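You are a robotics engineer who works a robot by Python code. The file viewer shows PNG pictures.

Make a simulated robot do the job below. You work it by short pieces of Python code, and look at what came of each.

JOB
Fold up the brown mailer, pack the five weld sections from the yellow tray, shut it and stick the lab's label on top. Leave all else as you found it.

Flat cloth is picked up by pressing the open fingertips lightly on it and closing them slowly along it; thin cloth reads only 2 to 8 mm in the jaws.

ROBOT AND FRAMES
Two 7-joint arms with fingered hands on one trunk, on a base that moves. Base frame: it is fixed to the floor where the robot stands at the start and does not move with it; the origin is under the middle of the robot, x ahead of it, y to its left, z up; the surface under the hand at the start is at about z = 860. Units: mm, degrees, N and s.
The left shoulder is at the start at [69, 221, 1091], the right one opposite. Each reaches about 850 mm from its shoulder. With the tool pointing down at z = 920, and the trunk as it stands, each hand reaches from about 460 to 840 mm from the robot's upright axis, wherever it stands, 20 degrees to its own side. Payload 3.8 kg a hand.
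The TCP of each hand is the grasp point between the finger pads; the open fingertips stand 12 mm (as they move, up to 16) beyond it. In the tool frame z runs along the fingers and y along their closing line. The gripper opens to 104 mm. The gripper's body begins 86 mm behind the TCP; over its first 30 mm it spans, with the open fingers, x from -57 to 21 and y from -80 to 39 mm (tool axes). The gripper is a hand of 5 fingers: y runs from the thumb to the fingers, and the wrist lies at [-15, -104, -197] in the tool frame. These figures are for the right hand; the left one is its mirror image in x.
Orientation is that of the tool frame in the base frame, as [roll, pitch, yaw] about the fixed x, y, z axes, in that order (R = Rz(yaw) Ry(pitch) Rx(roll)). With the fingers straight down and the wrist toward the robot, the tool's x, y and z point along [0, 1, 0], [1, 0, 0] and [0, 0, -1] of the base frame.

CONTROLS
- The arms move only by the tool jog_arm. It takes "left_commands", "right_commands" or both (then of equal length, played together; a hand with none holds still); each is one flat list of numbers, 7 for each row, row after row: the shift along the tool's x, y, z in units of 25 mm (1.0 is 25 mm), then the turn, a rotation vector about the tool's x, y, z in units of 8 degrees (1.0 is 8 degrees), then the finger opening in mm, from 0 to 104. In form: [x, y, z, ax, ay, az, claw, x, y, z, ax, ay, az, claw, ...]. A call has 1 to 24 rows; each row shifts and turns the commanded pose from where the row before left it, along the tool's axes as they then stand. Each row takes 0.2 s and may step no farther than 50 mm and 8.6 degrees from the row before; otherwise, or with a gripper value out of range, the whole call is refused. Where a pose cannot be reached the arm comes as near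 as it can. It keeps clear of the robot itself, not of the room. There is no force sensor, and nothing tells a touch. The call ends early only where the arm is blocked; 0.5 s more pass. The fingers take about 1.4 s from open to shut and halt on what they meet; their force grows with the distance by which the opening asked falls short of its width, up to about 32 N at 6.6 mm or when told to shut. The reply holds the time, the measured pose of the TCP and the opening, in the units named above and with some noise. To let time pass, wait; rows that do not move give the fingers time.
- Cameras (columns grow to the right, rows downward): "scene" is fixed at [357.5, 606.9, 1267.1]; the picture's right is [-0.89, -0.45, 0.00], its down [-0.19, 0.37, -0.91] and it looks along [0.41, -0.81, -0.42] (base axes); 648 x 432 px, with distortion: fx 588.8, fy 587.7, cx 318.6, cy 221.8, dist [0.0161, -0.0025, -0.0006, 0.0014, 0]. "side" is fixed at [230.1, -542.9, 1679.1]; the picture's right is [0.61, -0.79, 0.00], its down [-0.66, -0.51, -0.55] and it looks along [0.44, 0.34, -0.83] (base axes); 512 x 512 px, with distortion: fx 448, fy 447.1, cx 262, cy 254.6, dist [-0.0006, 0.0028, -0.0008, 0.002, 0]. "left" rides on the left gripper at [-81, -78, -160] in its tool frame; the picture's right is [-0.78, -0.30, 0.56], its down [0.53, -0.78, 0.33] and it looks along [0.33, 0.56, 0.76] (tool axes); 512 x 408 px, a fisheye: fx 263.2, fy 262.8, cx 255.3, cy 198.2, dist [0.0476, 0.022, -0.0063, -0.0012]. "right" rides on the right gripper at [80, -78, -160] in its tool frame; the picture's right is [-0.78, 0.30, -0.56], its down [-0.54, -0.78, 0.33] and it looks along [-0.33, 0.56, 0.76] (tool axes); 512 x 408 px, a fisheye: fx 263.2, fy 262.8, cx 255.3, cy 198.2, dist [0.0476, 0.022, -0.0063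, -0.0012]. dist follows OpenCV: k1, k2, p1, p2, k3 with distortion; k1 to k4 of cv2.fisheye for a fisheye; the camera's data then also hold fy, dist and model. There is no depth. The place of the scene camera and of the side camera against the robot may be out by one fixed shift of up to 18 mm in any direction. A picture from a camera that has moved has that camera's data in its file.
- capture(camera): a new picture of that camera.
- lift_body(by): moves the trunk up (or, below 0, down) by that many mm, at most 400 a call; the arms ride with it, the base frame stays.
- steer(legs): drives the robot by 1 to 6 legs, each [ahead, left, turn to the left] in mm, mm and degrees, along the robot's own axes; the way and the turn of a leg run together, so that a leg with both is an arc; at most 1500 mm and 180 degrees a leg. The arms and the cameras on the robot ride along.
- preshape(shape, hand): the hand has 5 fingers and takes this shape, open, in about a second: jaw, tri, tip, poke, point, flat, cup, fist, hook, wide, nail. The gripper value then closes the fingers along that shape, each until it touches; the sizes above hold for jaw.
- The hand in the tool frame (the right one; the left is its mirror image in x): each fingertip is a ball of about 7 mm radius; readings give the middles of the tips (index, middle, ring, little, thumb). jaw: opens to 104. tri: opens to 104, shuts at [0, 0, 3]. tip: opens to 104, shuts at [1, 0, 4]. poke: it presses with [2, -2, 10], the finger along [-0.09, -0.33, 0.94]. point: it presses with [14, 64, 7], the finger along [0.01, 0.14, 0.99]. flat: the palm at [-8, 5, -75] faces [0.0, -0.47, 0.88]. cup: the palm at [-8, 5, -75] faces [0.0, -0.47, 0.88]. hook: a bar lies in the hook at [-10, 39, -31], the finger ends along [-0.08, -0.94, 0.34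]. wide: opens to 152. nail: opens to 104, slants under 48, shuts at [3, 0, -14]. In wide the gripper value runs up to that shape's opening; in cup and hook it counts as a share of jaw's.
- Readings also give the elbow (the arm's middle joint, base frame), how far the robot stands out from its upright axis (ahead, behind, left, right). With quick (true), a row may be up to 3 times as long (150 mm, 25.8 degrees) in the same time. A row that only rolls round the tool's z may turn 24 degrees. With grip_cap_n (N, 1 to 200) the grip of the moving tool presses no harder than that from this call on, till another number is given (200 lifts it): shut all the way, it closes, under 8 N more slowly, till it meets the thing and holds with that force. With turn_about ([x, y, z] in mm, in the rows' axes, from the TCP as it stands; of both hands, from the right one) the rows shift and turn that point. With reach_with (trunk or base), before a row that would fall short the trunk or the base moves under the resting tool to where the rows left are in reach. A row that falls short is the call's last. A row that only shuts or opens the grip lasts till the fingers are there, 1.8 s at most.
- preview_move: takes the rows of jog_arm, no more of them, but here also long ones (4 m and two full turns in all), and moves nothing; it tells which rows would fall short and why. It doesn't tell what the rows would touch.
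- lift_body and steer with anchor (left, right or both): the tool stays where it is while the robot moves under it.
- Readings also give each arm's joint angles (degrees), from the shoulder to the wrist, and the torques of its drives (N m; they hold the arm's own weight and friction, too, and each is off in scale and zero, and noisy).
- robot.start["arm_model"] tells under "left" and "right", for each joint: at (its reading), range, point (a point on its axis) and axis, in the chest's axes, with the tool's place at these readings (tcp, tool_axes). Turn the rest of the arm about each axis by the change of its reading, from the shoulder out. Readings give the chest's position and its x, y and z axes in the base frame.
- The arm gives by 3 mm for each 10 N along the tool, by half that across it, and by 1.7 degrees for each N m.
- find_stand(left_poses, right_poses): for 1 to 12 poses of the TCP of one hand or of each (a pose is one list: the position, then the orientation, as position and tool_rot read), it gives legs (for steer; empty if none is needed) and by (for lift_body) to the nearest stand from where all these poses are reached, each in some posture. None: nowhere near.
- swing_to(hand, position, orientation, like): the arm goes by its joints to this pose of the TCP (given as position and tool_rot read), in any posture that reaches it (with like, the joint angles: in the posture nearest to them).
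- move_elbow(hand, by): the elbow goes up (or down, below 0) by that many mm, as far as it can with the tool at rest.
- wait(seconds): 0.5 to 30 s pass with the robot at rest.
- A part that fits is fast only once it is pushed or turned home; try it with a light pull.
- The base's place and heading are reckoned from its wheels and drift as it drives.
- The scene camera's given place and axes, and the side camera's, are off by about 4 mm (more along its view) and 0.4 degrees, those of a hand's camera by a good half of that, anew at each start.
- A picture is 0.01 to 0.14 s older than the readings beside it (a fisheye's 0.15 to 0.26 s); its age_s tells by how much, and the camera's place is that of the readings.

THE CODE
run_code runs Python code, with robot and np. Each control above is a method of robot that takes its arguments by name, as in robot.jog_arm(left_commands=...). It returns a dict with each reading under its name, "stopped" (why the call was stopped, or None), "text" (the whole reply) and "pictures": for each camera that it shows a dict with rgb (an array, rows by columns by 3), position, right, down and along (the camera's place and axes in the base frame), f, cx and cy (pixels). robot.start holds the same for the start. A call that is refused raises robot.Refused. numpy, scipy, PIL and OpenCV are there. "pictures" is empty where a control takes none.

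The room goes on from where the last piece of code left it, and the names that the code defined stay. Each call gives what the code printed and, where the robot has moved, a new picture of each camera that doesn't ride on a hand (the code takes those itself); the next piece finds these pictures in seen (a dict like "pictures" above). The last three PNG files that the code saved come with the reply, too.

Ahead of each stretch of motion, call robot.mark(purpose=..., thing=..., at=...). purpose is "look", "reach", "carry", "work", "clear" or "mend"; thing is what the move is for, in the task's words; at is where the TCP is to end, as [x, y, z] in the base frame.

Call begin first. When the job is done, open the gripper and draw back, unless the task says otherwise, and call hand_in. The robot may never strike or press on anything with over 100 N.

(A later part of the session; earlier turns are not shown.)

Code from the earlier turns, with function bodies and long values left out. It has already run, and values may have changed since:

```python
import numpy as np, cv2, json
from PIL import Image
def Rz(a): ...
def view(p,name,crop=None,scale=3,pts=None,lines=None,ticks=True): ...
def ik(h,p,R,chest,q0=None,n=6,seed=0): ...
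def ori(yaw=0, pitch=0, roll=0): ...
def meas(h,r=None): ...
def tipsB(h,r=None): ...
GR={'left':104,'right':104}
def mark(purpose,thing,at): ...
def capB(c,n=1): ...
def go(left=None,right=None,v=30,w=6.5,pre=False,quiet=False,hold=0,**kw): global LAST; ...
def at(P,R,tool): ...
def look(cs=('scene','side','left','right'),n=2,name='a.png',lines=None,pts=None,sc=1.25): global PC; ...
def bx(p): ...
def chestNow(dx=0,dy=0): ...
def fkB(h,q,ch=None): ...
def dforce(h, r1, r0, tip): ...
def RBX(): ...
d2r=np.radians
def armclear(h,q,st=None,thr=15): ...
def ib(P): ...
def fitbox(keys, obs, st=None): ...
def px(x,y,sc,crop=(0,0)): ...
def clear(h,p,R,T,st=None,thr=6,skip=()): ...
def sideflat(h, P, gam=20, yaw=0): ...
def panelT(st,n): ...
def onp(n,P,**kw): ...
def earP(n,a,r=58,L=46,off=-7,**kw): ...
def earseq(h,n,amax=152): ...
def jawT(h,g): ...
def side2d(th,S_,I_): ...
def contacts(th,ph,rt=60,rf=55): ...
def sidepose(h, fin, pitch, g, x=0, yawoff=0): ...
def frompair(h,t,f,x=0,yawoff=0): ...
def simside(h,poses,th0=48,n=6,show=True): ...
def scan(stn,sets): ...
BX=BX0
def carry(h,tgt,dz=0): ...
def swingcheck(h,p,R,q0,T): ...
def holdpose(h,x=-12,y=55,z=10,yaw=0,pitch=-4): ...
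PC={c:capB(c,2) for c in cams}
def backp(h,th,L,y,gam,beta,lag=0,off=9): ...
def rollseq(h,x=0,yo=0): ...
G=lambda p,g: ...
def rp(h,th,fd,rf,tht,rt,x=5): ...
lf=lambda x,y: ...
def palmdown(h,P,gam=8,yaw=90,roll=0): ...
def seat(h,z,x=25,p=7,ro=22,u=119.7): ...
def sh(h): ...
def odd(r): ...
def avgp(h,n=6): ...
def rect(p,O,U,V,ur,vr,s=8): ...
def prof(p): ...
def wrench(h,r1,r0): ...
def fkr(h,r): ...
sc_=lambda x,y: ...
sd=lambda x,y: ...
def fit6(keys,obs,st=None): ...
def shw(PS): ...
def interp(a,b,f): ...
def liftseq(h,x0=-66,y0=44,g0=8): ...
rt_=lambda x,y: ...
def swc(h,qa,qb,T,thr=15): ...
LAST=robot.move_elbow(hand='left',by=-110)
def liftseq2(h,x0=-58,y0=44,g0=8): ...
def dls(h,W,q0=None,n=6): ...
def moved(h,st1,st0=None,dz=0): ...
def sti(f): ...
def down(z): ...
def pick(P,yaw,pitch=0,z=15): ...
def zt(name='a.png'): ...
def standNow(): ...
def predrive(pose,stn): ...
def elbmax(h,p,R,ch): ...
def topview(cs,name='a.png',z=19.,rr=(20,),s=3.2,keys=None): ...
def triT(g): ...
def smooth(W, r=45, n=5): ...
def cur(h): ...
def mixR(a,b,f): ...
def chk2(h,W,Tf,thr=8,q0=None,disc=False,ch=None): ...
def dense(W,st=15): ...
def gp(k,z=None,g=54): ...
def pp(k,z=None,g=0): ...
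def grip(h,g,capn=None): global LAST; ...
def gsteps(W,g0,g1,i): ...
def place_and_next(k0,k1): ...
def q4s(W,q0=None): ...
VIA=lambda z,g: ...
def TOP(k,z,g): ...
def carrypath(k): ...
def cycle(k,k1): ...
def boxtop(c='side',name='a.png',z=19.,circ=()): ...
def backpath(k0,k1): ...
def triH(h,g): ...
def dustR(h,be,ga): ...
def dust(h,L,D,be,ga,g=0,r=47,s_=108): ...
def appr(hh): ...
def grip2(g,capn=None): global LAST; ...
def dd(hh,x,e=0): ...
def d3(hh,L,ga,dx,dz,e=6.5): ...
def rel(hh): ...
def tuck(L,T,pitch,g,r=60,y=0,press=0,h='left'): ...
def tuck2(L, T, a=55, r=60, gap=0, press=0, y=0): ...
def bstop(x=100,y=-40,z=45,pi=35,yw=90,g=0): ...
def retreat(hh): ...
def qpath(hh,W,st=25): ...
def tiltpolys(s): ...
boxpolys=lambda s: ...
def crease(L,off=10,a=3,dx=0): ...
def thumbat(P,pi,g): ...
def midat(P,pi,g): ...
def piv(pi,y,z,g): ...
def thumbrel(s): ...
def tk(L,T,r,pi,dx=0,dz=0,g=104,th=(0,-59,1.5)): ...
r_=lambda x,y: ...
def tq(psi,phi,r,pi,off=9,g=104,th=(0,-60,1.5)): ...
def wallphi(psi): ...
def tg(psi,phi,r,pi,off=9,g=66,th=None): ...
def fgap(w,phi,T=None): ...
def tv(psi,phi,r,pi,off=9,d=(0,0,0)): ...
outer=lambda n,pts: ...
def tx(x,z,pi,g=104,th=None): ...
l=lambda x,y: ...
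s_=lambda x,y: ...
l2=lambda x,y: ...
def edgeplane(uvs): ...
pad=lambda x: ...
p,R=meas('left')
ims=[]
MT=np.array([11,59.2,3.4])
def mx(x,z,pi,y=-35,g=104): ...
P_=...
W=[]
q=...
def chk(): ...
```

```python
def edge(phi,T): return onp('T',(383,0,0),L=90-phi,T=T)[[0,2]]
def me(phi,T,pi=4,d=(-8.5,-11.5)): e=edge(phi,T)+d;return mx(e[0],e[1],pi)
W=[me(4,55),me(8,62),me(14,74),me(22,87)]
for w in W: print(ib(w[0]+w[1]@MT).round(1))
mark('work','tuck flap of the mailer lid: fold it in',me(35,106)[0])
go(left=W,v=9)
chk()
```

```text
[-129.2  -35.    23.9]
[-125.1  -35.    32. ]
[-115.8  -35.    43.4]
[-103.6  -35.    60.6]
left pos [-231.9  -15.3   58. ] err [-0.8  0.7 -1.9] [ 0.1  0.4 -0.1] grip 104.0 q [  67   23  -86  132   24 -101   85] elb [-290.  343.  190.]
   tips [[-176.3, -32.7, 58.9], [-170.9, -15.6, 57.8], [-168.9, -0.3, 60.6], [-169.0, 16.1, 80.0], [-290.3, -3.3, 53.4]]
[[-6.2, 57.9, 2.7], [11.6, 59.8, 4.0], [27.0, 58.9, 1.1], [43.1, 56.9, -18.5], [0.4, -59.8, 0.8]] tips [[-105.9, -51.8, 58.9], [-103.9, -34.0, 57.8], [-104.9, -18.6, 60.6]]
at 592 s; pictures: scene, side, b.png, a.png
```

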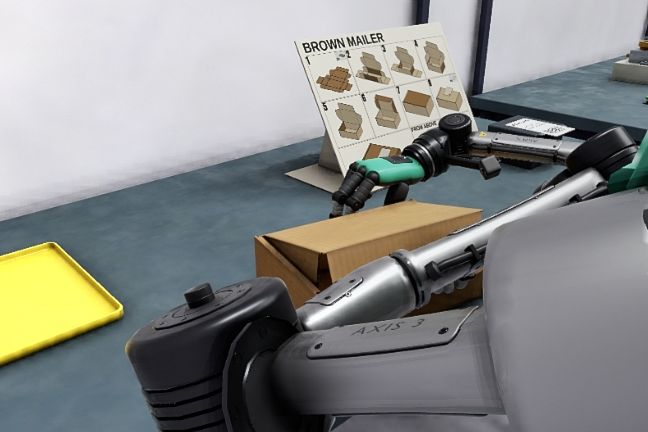

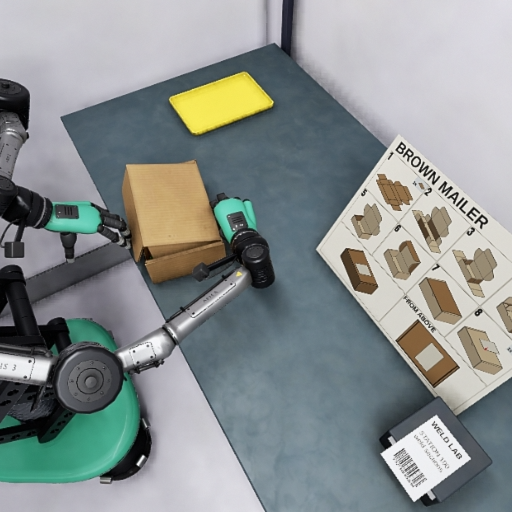

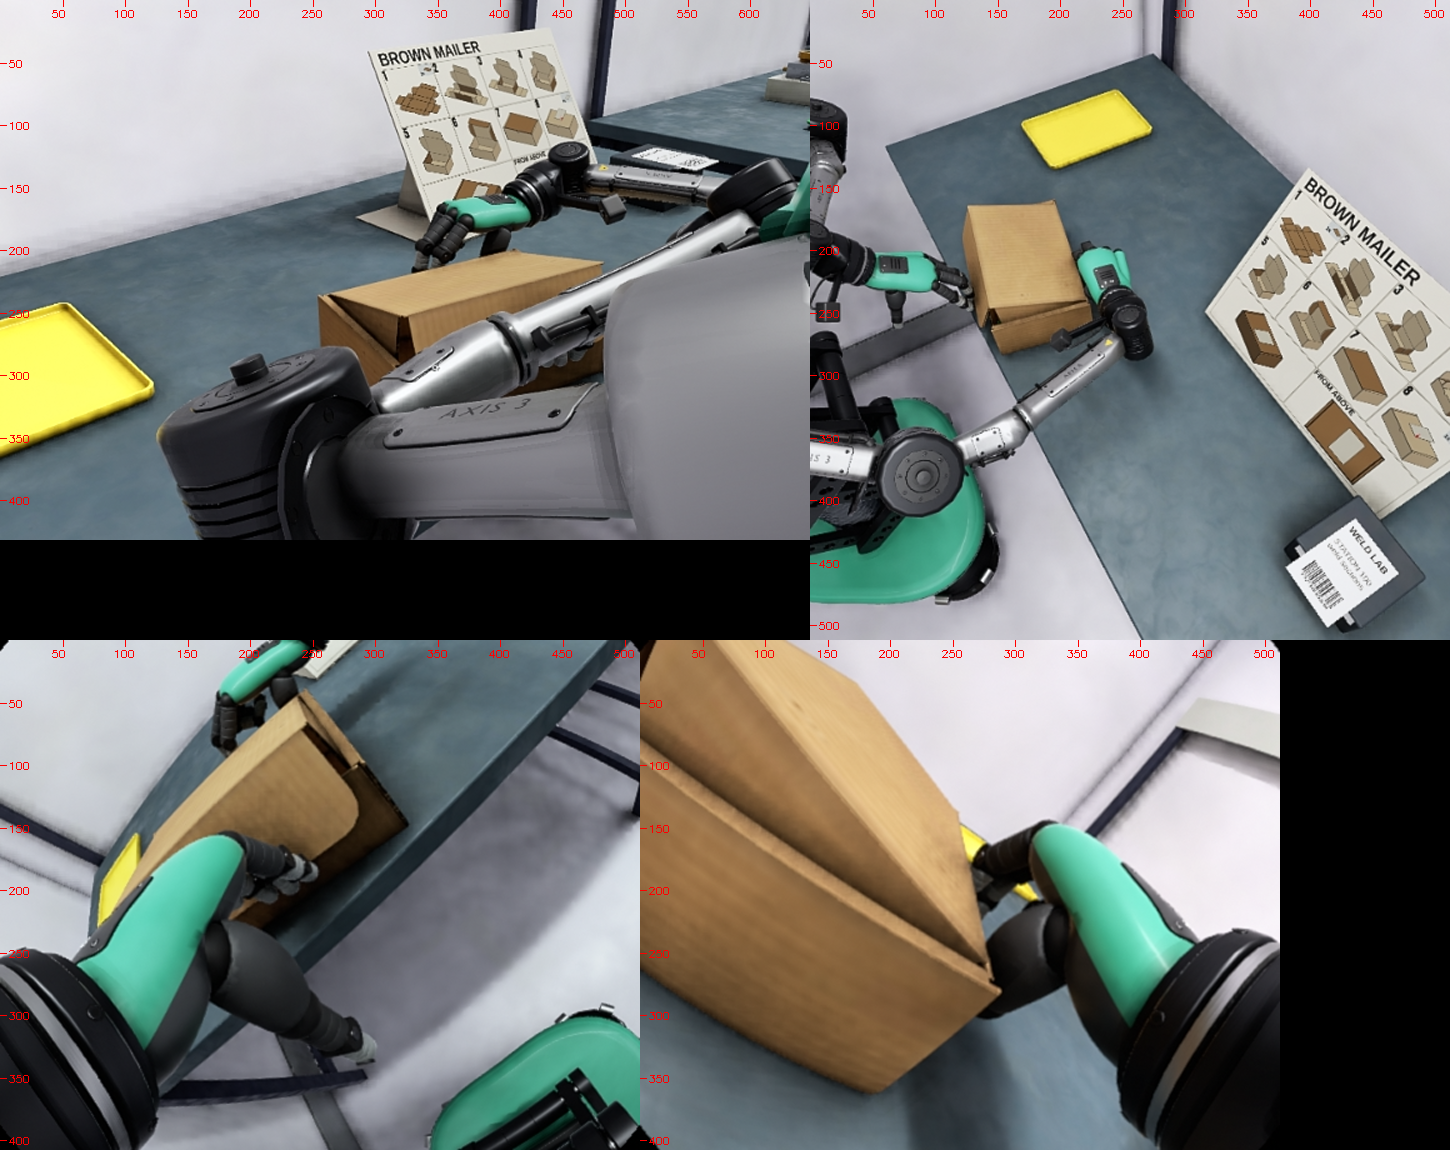

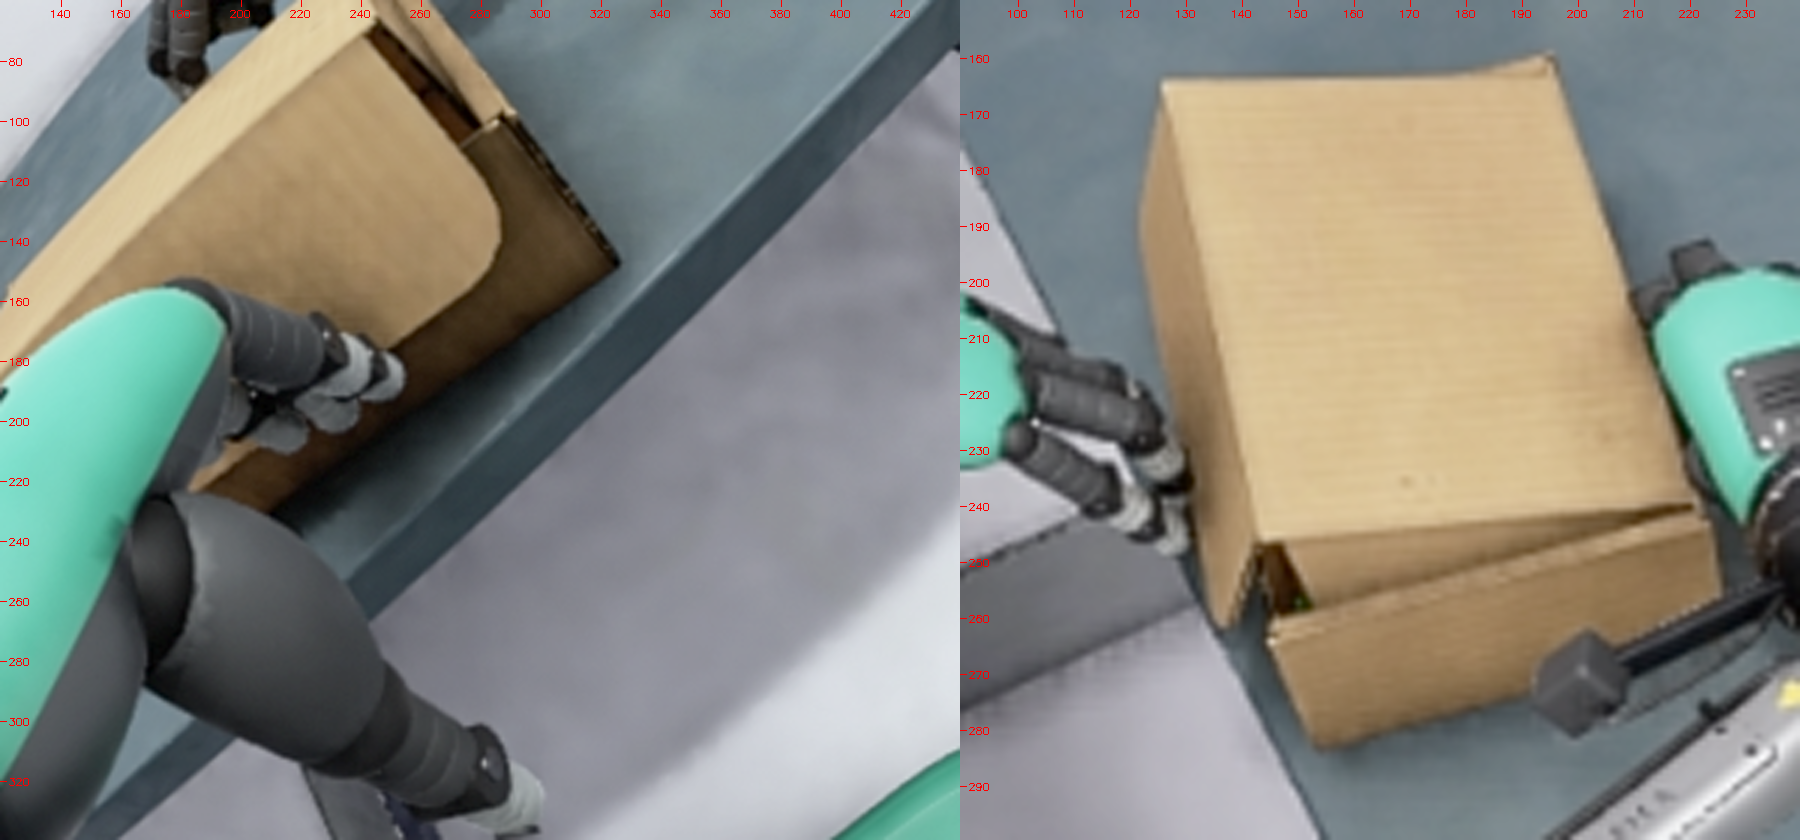

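```python
l=lambda x,y:px(x,y,3,(120,60)); s_=lambda x,y:px(x-960,y,5.6,(90,150)); c_=lambda x,y:px(x,y,1.25); r_=lambda x,y:px(x-640,y-640,1.25)
obsL=[('left',l(510,113),'Or',1),('left',l(621,265),'Or',0),('left',l(368,33),'T',0),('left',l(420,328),'T',(3,4)),('left',l(205,478),'T',(3,4)),('left',l(150,195),'L',(1,2)),('left',l(430,108),'T',(0,1))]
obsS=[('side',s_(1553,54),'Ol',2),('side',s_(1272,640),'Or',1),('side',s_(1320,748),'Or',0),('side',s_(1708,520),'Or',2),('side',s_(1260,541),'L',1),('side',s_(1163,82),'L',2),('side',s_(1160,350),'T',(3,4)),('side',s_(1205,560),'T',(3,4))]
obsC=[('scene',c_(319,296),'Ol',2),('scene',c_(399,317),'L',2),('scene',c_(602,261),'L',1)]
s0=dict(BX,zs=1.5,T=82,L=72)
sL=fitbox(['x','y','yaw','T','L'],obsL,s0);sS=fitbox(['x','y','yaw','T','L'],obsS+obsC,s0)
sA=fitbox(['x','y','yaw','T','L'],obsL+obsS+obsC,s0)
for s in (sL,sS,sA): print((panelT(s,'T')@[383,-35,0,1]).round(1),((tipsB('left')[1:3]-[s['x'],s['y'],0])@Rz(s['yaw'])).round(1).tolist())
```

```text
{'x': -51.0, 'y': -9.7, 'yaw': -14.6, 'T': 67.1, 'L': 74.8} res [ 0.8  0.5  0.1 -0.9 -1.  -2.1  0.6 -1.3  3.1 -1.3]
{'x': -61.5, 'y': -2.1, 'yaw': -10.5, 'T': 80.8, 'L': 74.2} res [-0.3  0.9 -0.5 -0.3 -1.1 -0.  -0.   0.7  1.6 -0.8  1.2 -0.3 -0.3  0.3
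  0.1  1.4  0.8 -0.5 -0.7  1.1]
{'x': -60.3, 'y': -2.2, 'yaw': -10.5, 'T': 80.3, 'L': 74.0} res [ 2.   1.5  1.2  0.1 -2.4 -2.3 -1.1  1.8  5.  -0.2  0.2  0.8  0.1 -0.5
 -0.5 -0.2  0.5  0.5  2.3 -1.2  1.7 -0.6 -0.4  0.1 -0.3  1.1  0.1 -1.5
 -1.4  0.3]
[-114.9  -35.    64.     1. ] [[-114.5, -35.9, 57.8], [-116.5, -20.6, 60.6]]
[-100.4  -35.    56.5    1. ] [[-105.1, -33.2, 57.8], [-106.0, -17.8, 60.6]]
[-101.1  -35.    57.4    1. ] [[-106.3, -33.3, 57.8], [-107.2, -17.9, 60.6]]
at 592 s; pictures: none, as the robot has not moved
```

```python
BX.update(x=-61,y=-2.2,yaw=-10.5,T=80.5,L=74)
W=[mx(-99,70,8),mx(-92,83,11),mx(-86,92,12),mx(-79.5,96,12)]
go(left=W,v=8)
chk()
```

```text
left pos [-205.   -22.5   83.8] err [ 0.2 -0.2 -3.2] [0.1 0.3 0.1] grip 104.0 q [  71   22  -86  132   19 -101   85] elb [-280.  341.  204.]
   tips [[-149.8, -38.9, 92.9], [-145.1, -22.2, 92.4], [-143.2, -6.4, 94.7], [-146.1, 10.5, 113.5], [-262.9, -11.8, 69.5]]
[[-6.2, 57.9, 2.7], [11.1, 59.4, 3.5], [27.0, 58.9, 1.1], [43.1, 56.9, -18.5], [0.0, -60.6, 2.1]] tips [[-80.6, -52.3, 92.9], [-79.0, -35.0, 92.4], [-80.0, -19.1, 94.7]]
at 593 s; pictures: scene, side, b.png, a.png
```

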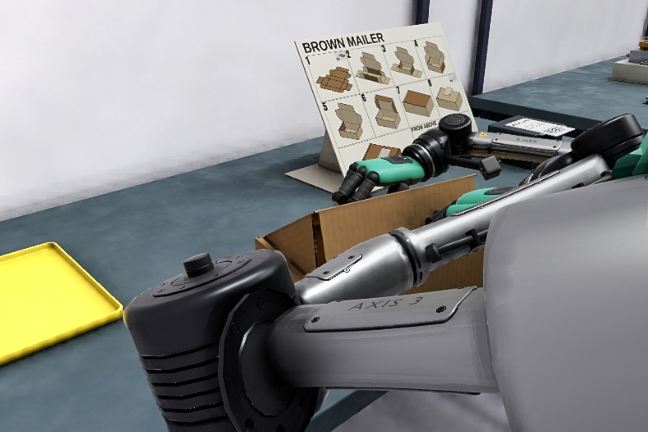

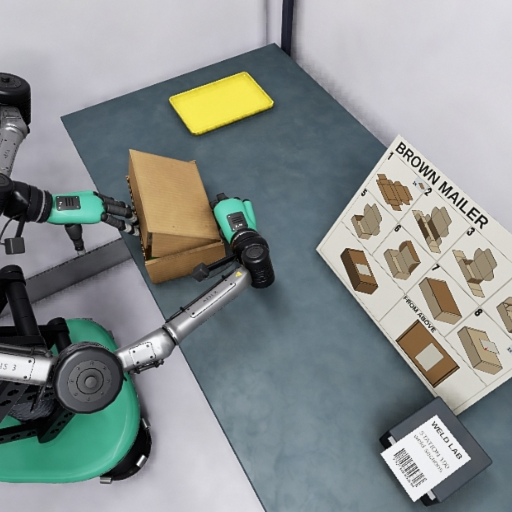

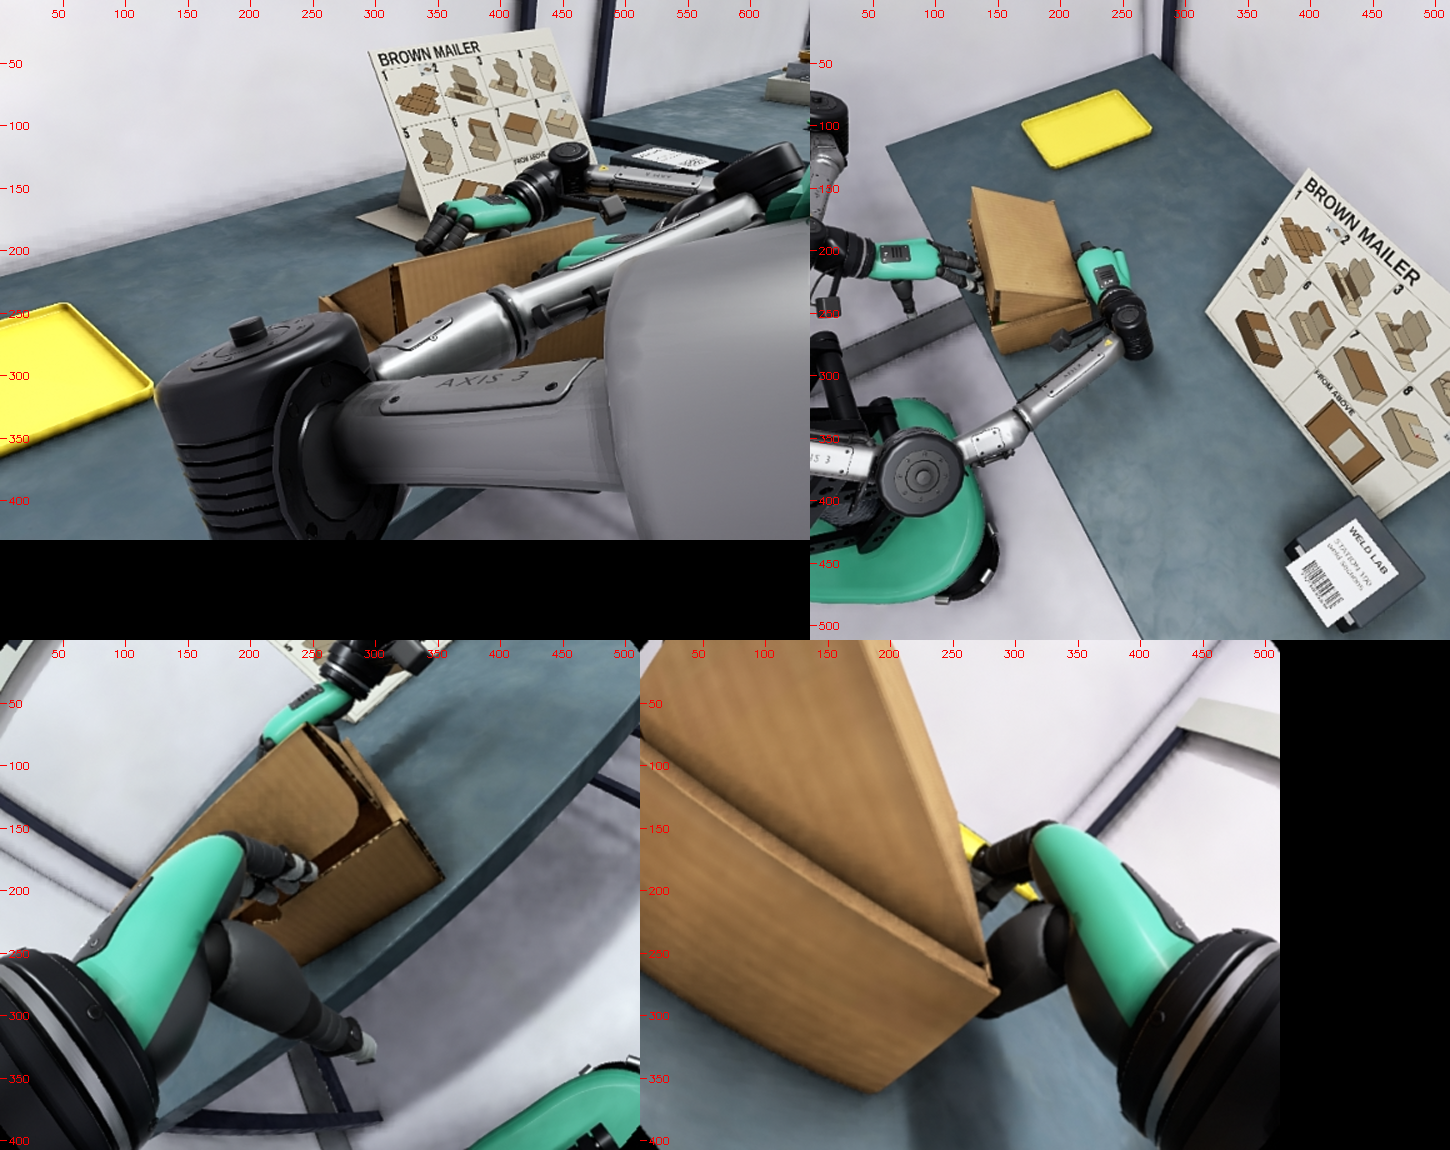

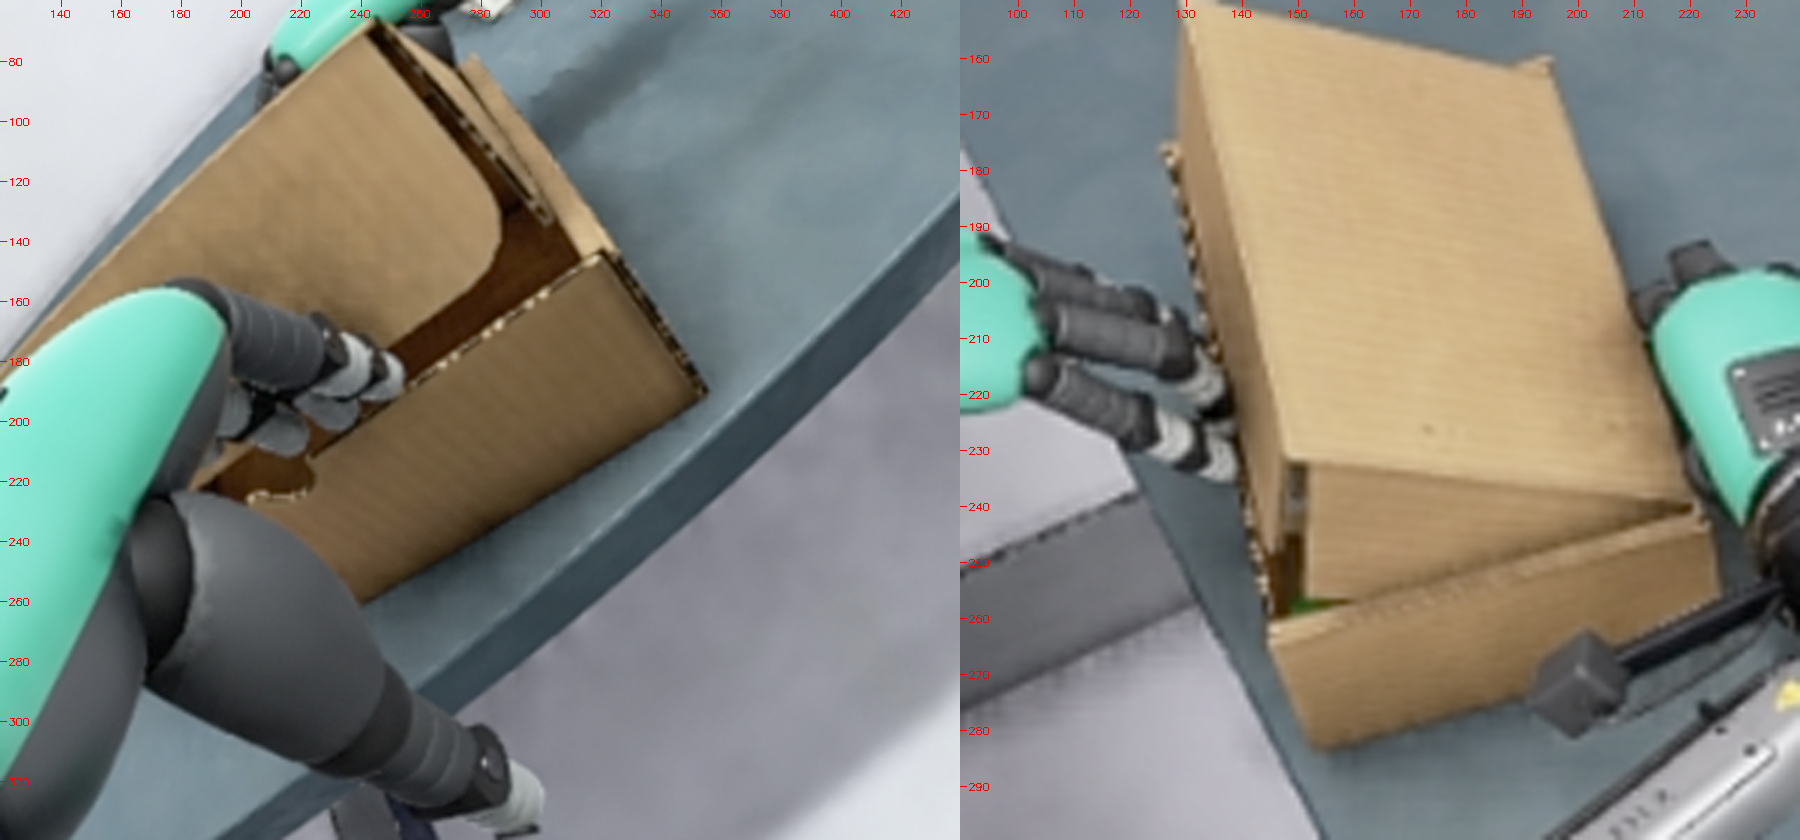

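```python
obsL=[('left',l(618,250),'Or',1),('left',l(708,391),'Or',0),('left',l(476,57),'Or',2),('left',l(368,30),'T',0),('left',l(420,326),'T',(3,4)),('left',l(205,481),'T',(3,4)),('left',l(150,230),'L',(1,2)),('left',l(430,108),'T',(0,1)),('left',l(480,338),'F',(1,2)),('left',l(340,440),'F',(1,2))]
obsS=[('side',s_(1553,57),'Ol',2),('side',s_(1272,640),'Or',1),('side',s_(1320,748),'Or',0),('side',s_(1708,520),'Or',2),('side',s_(1288,458),'L',1),('side',s_(1240,250),'L',(1,2)),('side',s_(1163,148),'Ol',1),('side',s_(1213,340),'T',(3,4)),('side',s_(1255,510),'T',(3,4))]
obsC=[('scene',c_(319,296),'Ol',2),('scene',c_(392,265),'L',2),('scene',c_(595,218),'L',1)]
s0=dict(BX,zs=1.5,T=104,L=58)
sL=fitbox(['x','y','yaw','T','L'],obsL,s0);sS=fitbox(['x','y','yaw','T','L'],obsS+obsC,s0)
sA=fitbox(['x','y','yaw','T','L'],obsL+obsS+obsC,s0)
for s in (sL,sS,sA): print((panelT(s,'T')@[383,-35,0,1]).round(1),((tipsB('left')[1:3]-[s['x'],s['y'],0])@Rz(s['yaw'])).round(1).tolist())
PC['side']=capB('side',8)
a=view(G(PC['side'],.7),None,(120,160,170,275),9)
b=view(G(PC['side'],.7),None,(120,160,170,275),9,lines=[boxpolys(sS)[k] for k in ('T','F')])
Image.fromarray(np.concatenate([a,b],1)).save('a.png');print(ib(PC['side']['position']))
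```

```text
{'x': -60.2, 'y': -2.9, 'yaw': -10.4, 'T': 107.7, 'L': 58.5} res [-0.7  0.4  0.9  0.2 -0.6 -0.3  0.3  0.7 -0.4  0.6 -0.8  0.7  0.4 -0.7]
{'x': -62.1, 'y': -3.1, 'yaw': -10.4, 'T': 103.3, 'L': 57.9} res [-0.5  0.7 -0.5  0.3 -1.1  0.5  0.   1.1  1.5 -0.2 -1.4  0.1  0.2 -0.4
  0.4  1.   1.5 -0.7  0.8 -0.8  0.5]
{'x': -61.2, 'y': -2.9, 'yaw': -10.3, 'T': 104.2, 'L': 58.1} res [-0.   0.7  1.5  0.6 -0.4 -0.2 -0.2 -0.3  1.1  2.  -1.7  0.8  1.1  0.
 -0.2  0.5  0.   0.  -0.6  0.3  0.4  0.8  1.9 -0.3 -1.8  0.4  0.1 -1.5
 -0.7  0.5  1.3 -1.2  0.9 -1.5  0.6]
[-70.4 -35.   89.6   1. ] [[-80.0, -34.3, 92.4], [-81.0, -18.4, 94.7]]
[-75.6 -35.   92.9   1. ] [[-78.2, -33.8, 92.4], [-79.1, -17.9, 94.7]]
[-74.6 -35.   92.    1. ] [[-79.1, -34.0, 92.4], [-80.0, -18.1, 94.7]]
[  -6.75545274 -640.01892343  819.79449342]
at 593 s; pictures: a.png
```

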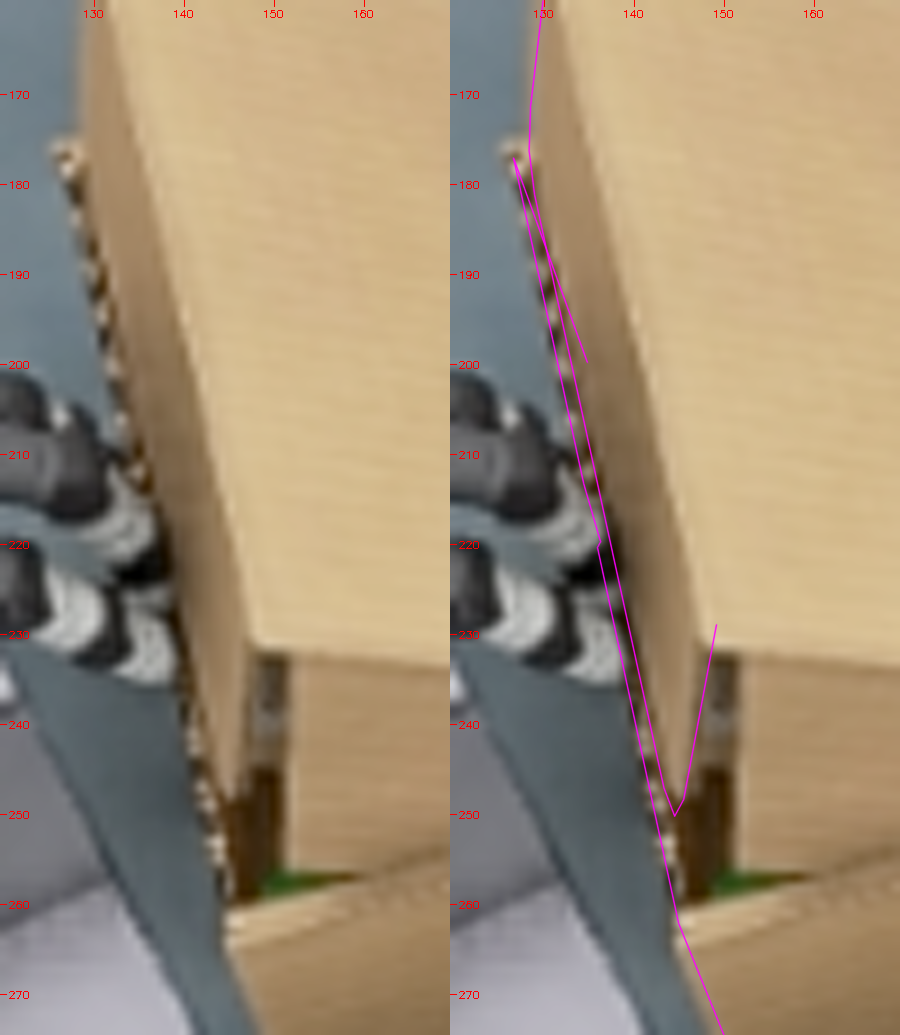

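```python
BX.update(x=-61.2,y=-2.9,yaw=-10.3,T=105,L=59)
r0=LAST
W=[mx(-77.5,90,12),mx(-77,83,12)]
mark('work','tuck flap of the mailer lid: guide it inside the front wall',W[-1][0])
go(left=W,v=6)
chk()
print(LAST['right_fingertips'],ib(tipsB('right')).round(1).tolist())
TR=np.array(LAST['right_fingertips'])
def lidR(phi,s=95,pi=20,gap=0,y=-40,yw=90):
    # right hand, tri: lowest of index, middle, thumb rests on the lid
    R=RBX()@ori(yw,pi);p=bx(onp('L',(157.5+s,y,1.5-20),L=90-phi));M=np.linalg.inv(panelT(dict(BX,L=90-phi),'L'))
    d=[1.5-(M@np.r_[ib(p+R@t),1])[2]-8.5 for t in TR[[0,1,4]]];n=RBX()@np.array([np.sin(d2r(phi)),0,np.cos(d2r(phi))])
    return p-n*(min(d)-gap),R,GR['right']
q=np.array(LAST['right_joint angles'])
for w,L in [(bstop(108,-40,80,32,90,30),59),(bstop(90,-40,135,26,90,30),59),(lidR(30,gap=22),60),(lidR(30),60),(lidR(20),70),(lidR(0),90)]:
    st=dict(BX,L=L);e,q=ik('right',w[0],w[1],chestNow(),q,n=1);print(ib(w[0]).round(),round(e),q.round().astype(int),fkB('right',q)[2][3].round(),clear('right',w[0],w[1],TR,st,12),armclear('right',q,st))
```

```text
left pos [-203.   -22.4   74.9] err [-0.2  1.5  0.9] [-0.1 -0.6  0.2] grip 104.0 q [  70   22  -88  131   16 -100   86] elb [-286.  338.  198.]
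   tips [[-146.8, -37.8, 84.8], [-142.2, -22.6, 84.8], [-141.5, -6.0, 86.7], [-144.8, 11.0, 105.4], [-260.8, -12.1, 59.6]]
[[-5.3, 58.8, 3.0], [10.5, 60.7, 3.4], [27.0, 58.9, 1.1], [43.1, 56.9, -18.5], [0.0, -60.6, 2.1]] tips [[-78.0, -49.7, 84.8], [-76.1, -33.9, 84.8], [-78.4, -17.4, 86.7]]
[[8.8, 21.8, 4.0], [-9.7, 21.9, 4.4], [-25.6, -6.6, -54.7], [-36.3, -7.1, -62.0], [-0.2, -24.6, 3.3]] [[88.6, -17.7, 51.5], [107.1, -17.0, 51.1], [124.5, -73.8, 83.1], [135.4, -78.1, 88.8], [98.5, -55.9, 25.4]]
[108. -40.  80.] 0 [ 61  33 -48  61 -60  66 103] [-303. -327.  193.]  
[ 90. -40. 135.] 0 [ 66  38 -49  72 -66  66 118] [-304. -348.  217.]  
[ 16. -40. 163.] 0 [ 65  48 -51  96 -71  63 135] [-332. -388.  231.]  
[  5. -40. 144.] 0 [ 62  49 -51  98 -72  60 135] [-341. -394.  224.] thumb3/L:-1 index3/L:9 thumb2/L:11 
[ -4. -40. 131.] 0 [ 60  51 -52 101 -72  58 134] [-349. -398.  220.] thumb3/L:-1 index3/L:11 
[-17. -40. 101.] 0 [ 56  52 -53 103 -73  55 133] [-360. -403.  211.] thumb3/L:-1
at 595 s; pictures: scene, side, b.png, a.png
```

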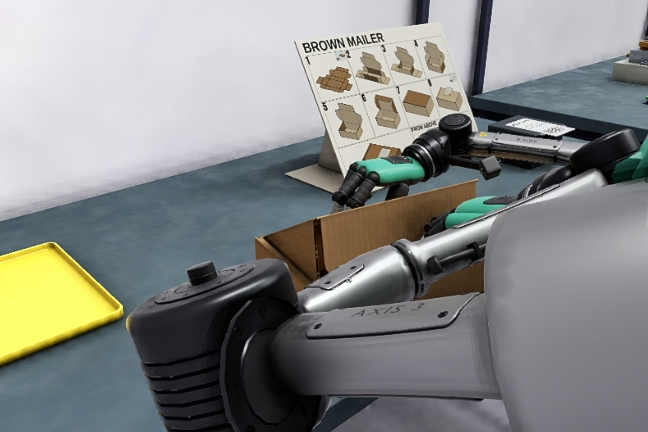

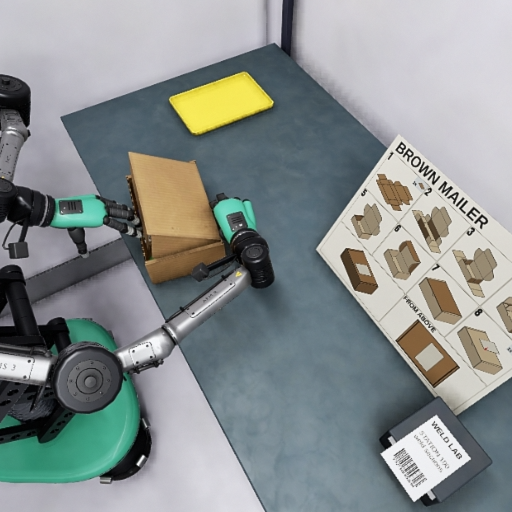

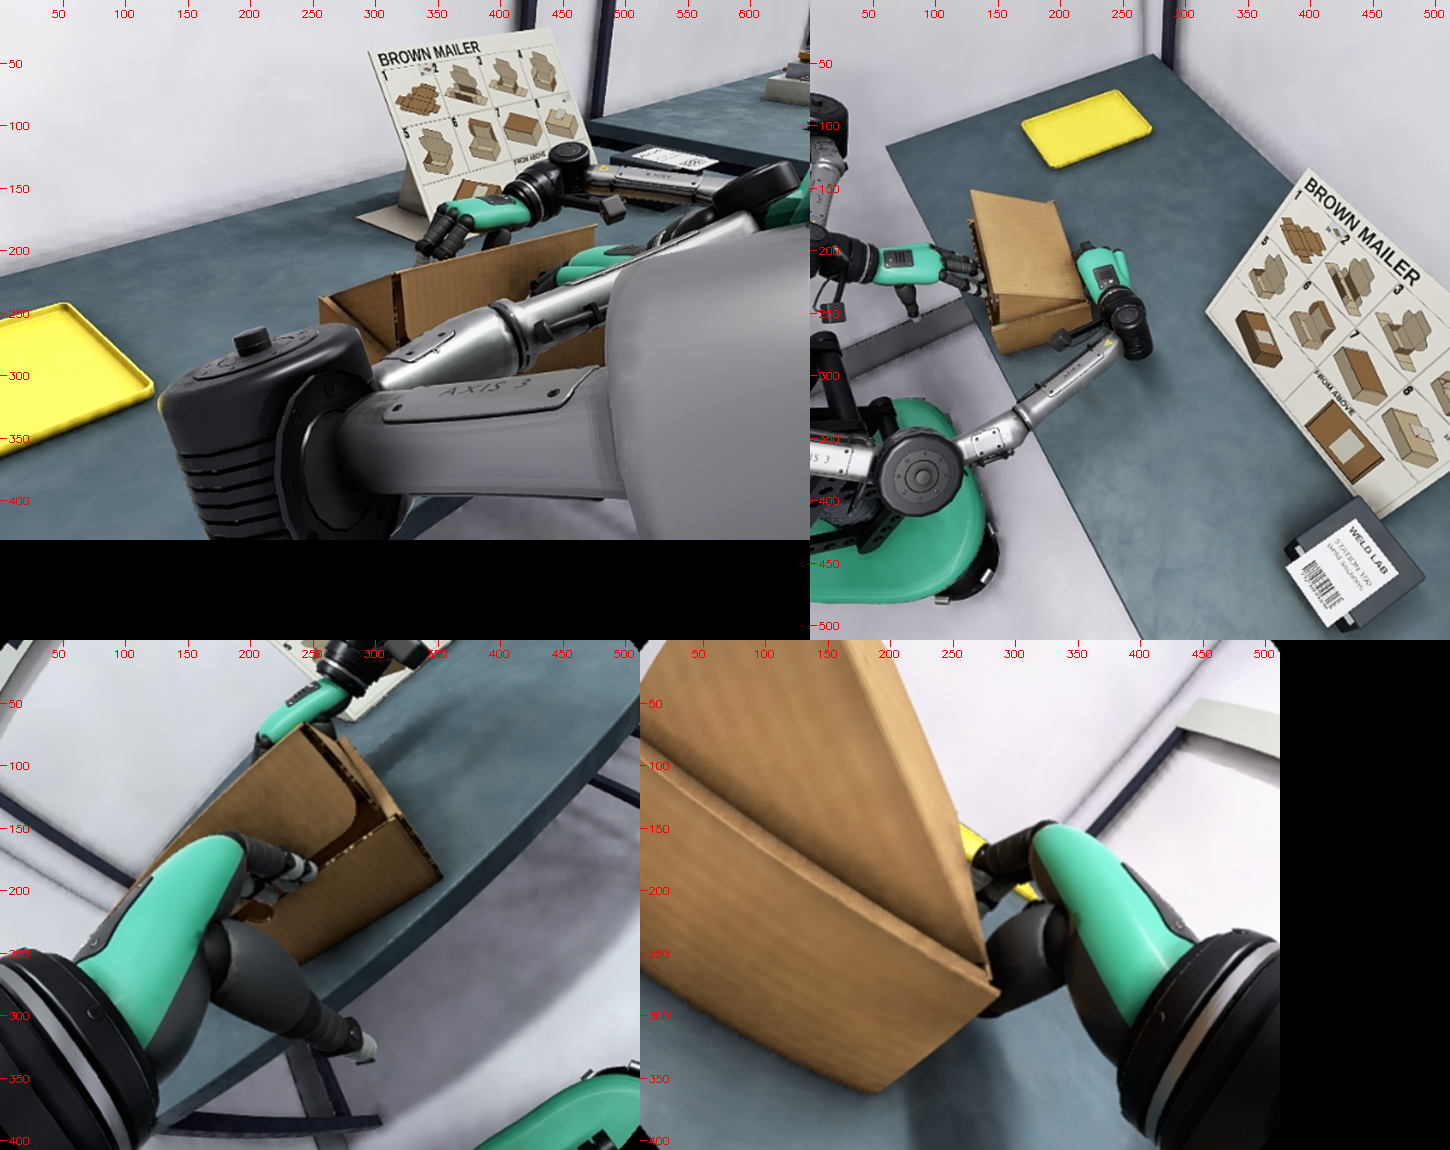

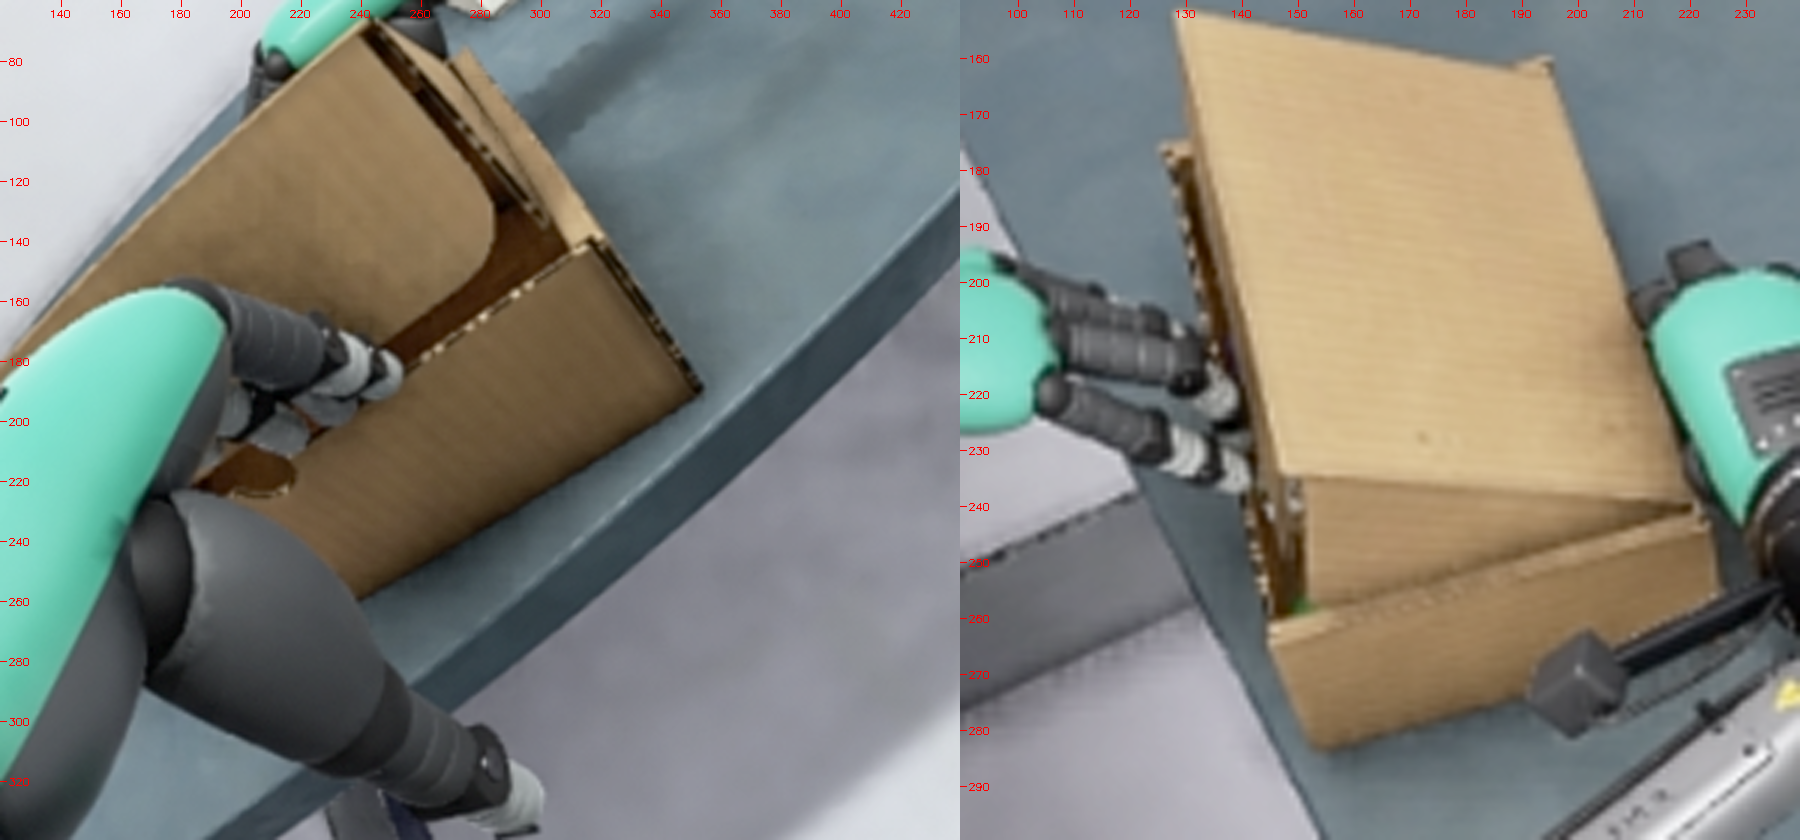

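```python
BX.update(L=60.5,T=108)
go(left=[mx(-78,81,12)],v=6)
print(LAST['left_fingertips'],dforce('left',LAST,r0,MT))
W=smooth([cur('right'),bstop(106,-40,118,28,90,30),lidR(29.5,gap=26,s=78),lidR(29.5,gap=2)],[45,25])
chk2('right',dense([cur('right')]+W,10)[2:],lambda g:TR,10)
mark('reach','lid of the mailer: to press it shut',W[-1][0])
go(right=W,v=25)
chk()
```

```text
left pos [-201.6  -24.2   73.6] err [ 2.3 -0.5  1.6] [-0.2 -0.8  0.1] grip 101.4 q [  70   22  -88  131   16 -100   86] elb [-286.  339.  200.]
   tips [[-145.5, -40.2, 84.3], [-140.7, -24.5, 83.7], [-140.0, -7.8, 85.5], [-143.3, 9.2, 104.2], [-259.3, -13.8, 58.1]]
[[-5.8, 58.9, 2.4], [10.5, 60.7, 3.4], [27.0, 58.9, 1.1], [43.1, 56.9, -18.5], [0.0, -60.6, 2.1]] [-2.9 -0.5 -6.8]
e0 elbow y 396 [64, 50, -53, 98, -71, 60, 134] {'index3/B': (3.0, 0), 'index3/L': (3.0, 0), 'index2/L': (5.0, 0), 'index2/B': (5.0, 0), 'thumb1/B': (9.0, 0), 'thumb1/L': (9.0, 0), 'thumb3/L': (1.0, 12)}
right pos [-63.6 -44.1 145.3] err [-1.  -0.8  0.2] [ 0.  -0.3 -0.2] grip 29.8 q [ 64  51 -54  99 -70  59 134] elb [-342. -397.  230.]
   tips [[-68.3, -21.0, 149.0], [-50.0, -24.2, 148.7], [-43.2, -73.3, 194.5], [-33.3, -78.2, 201.3], [-65.7, -63.7, 135.3]]
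[[-6.1, 53.2, 4.3], [11.2, 58.0, 3.6], [27.0, 58.9, 1.1], [43.1, 56.9, -18.5], [-0.1, -60.1, 1.1]] tips [[-83.2, -51.0, 82.8], [-78.6, -33.7, 84.5], [-78.3, -17.9, 87.0]]
at 598 s; pictures: scene, side, b.png, a.png
```

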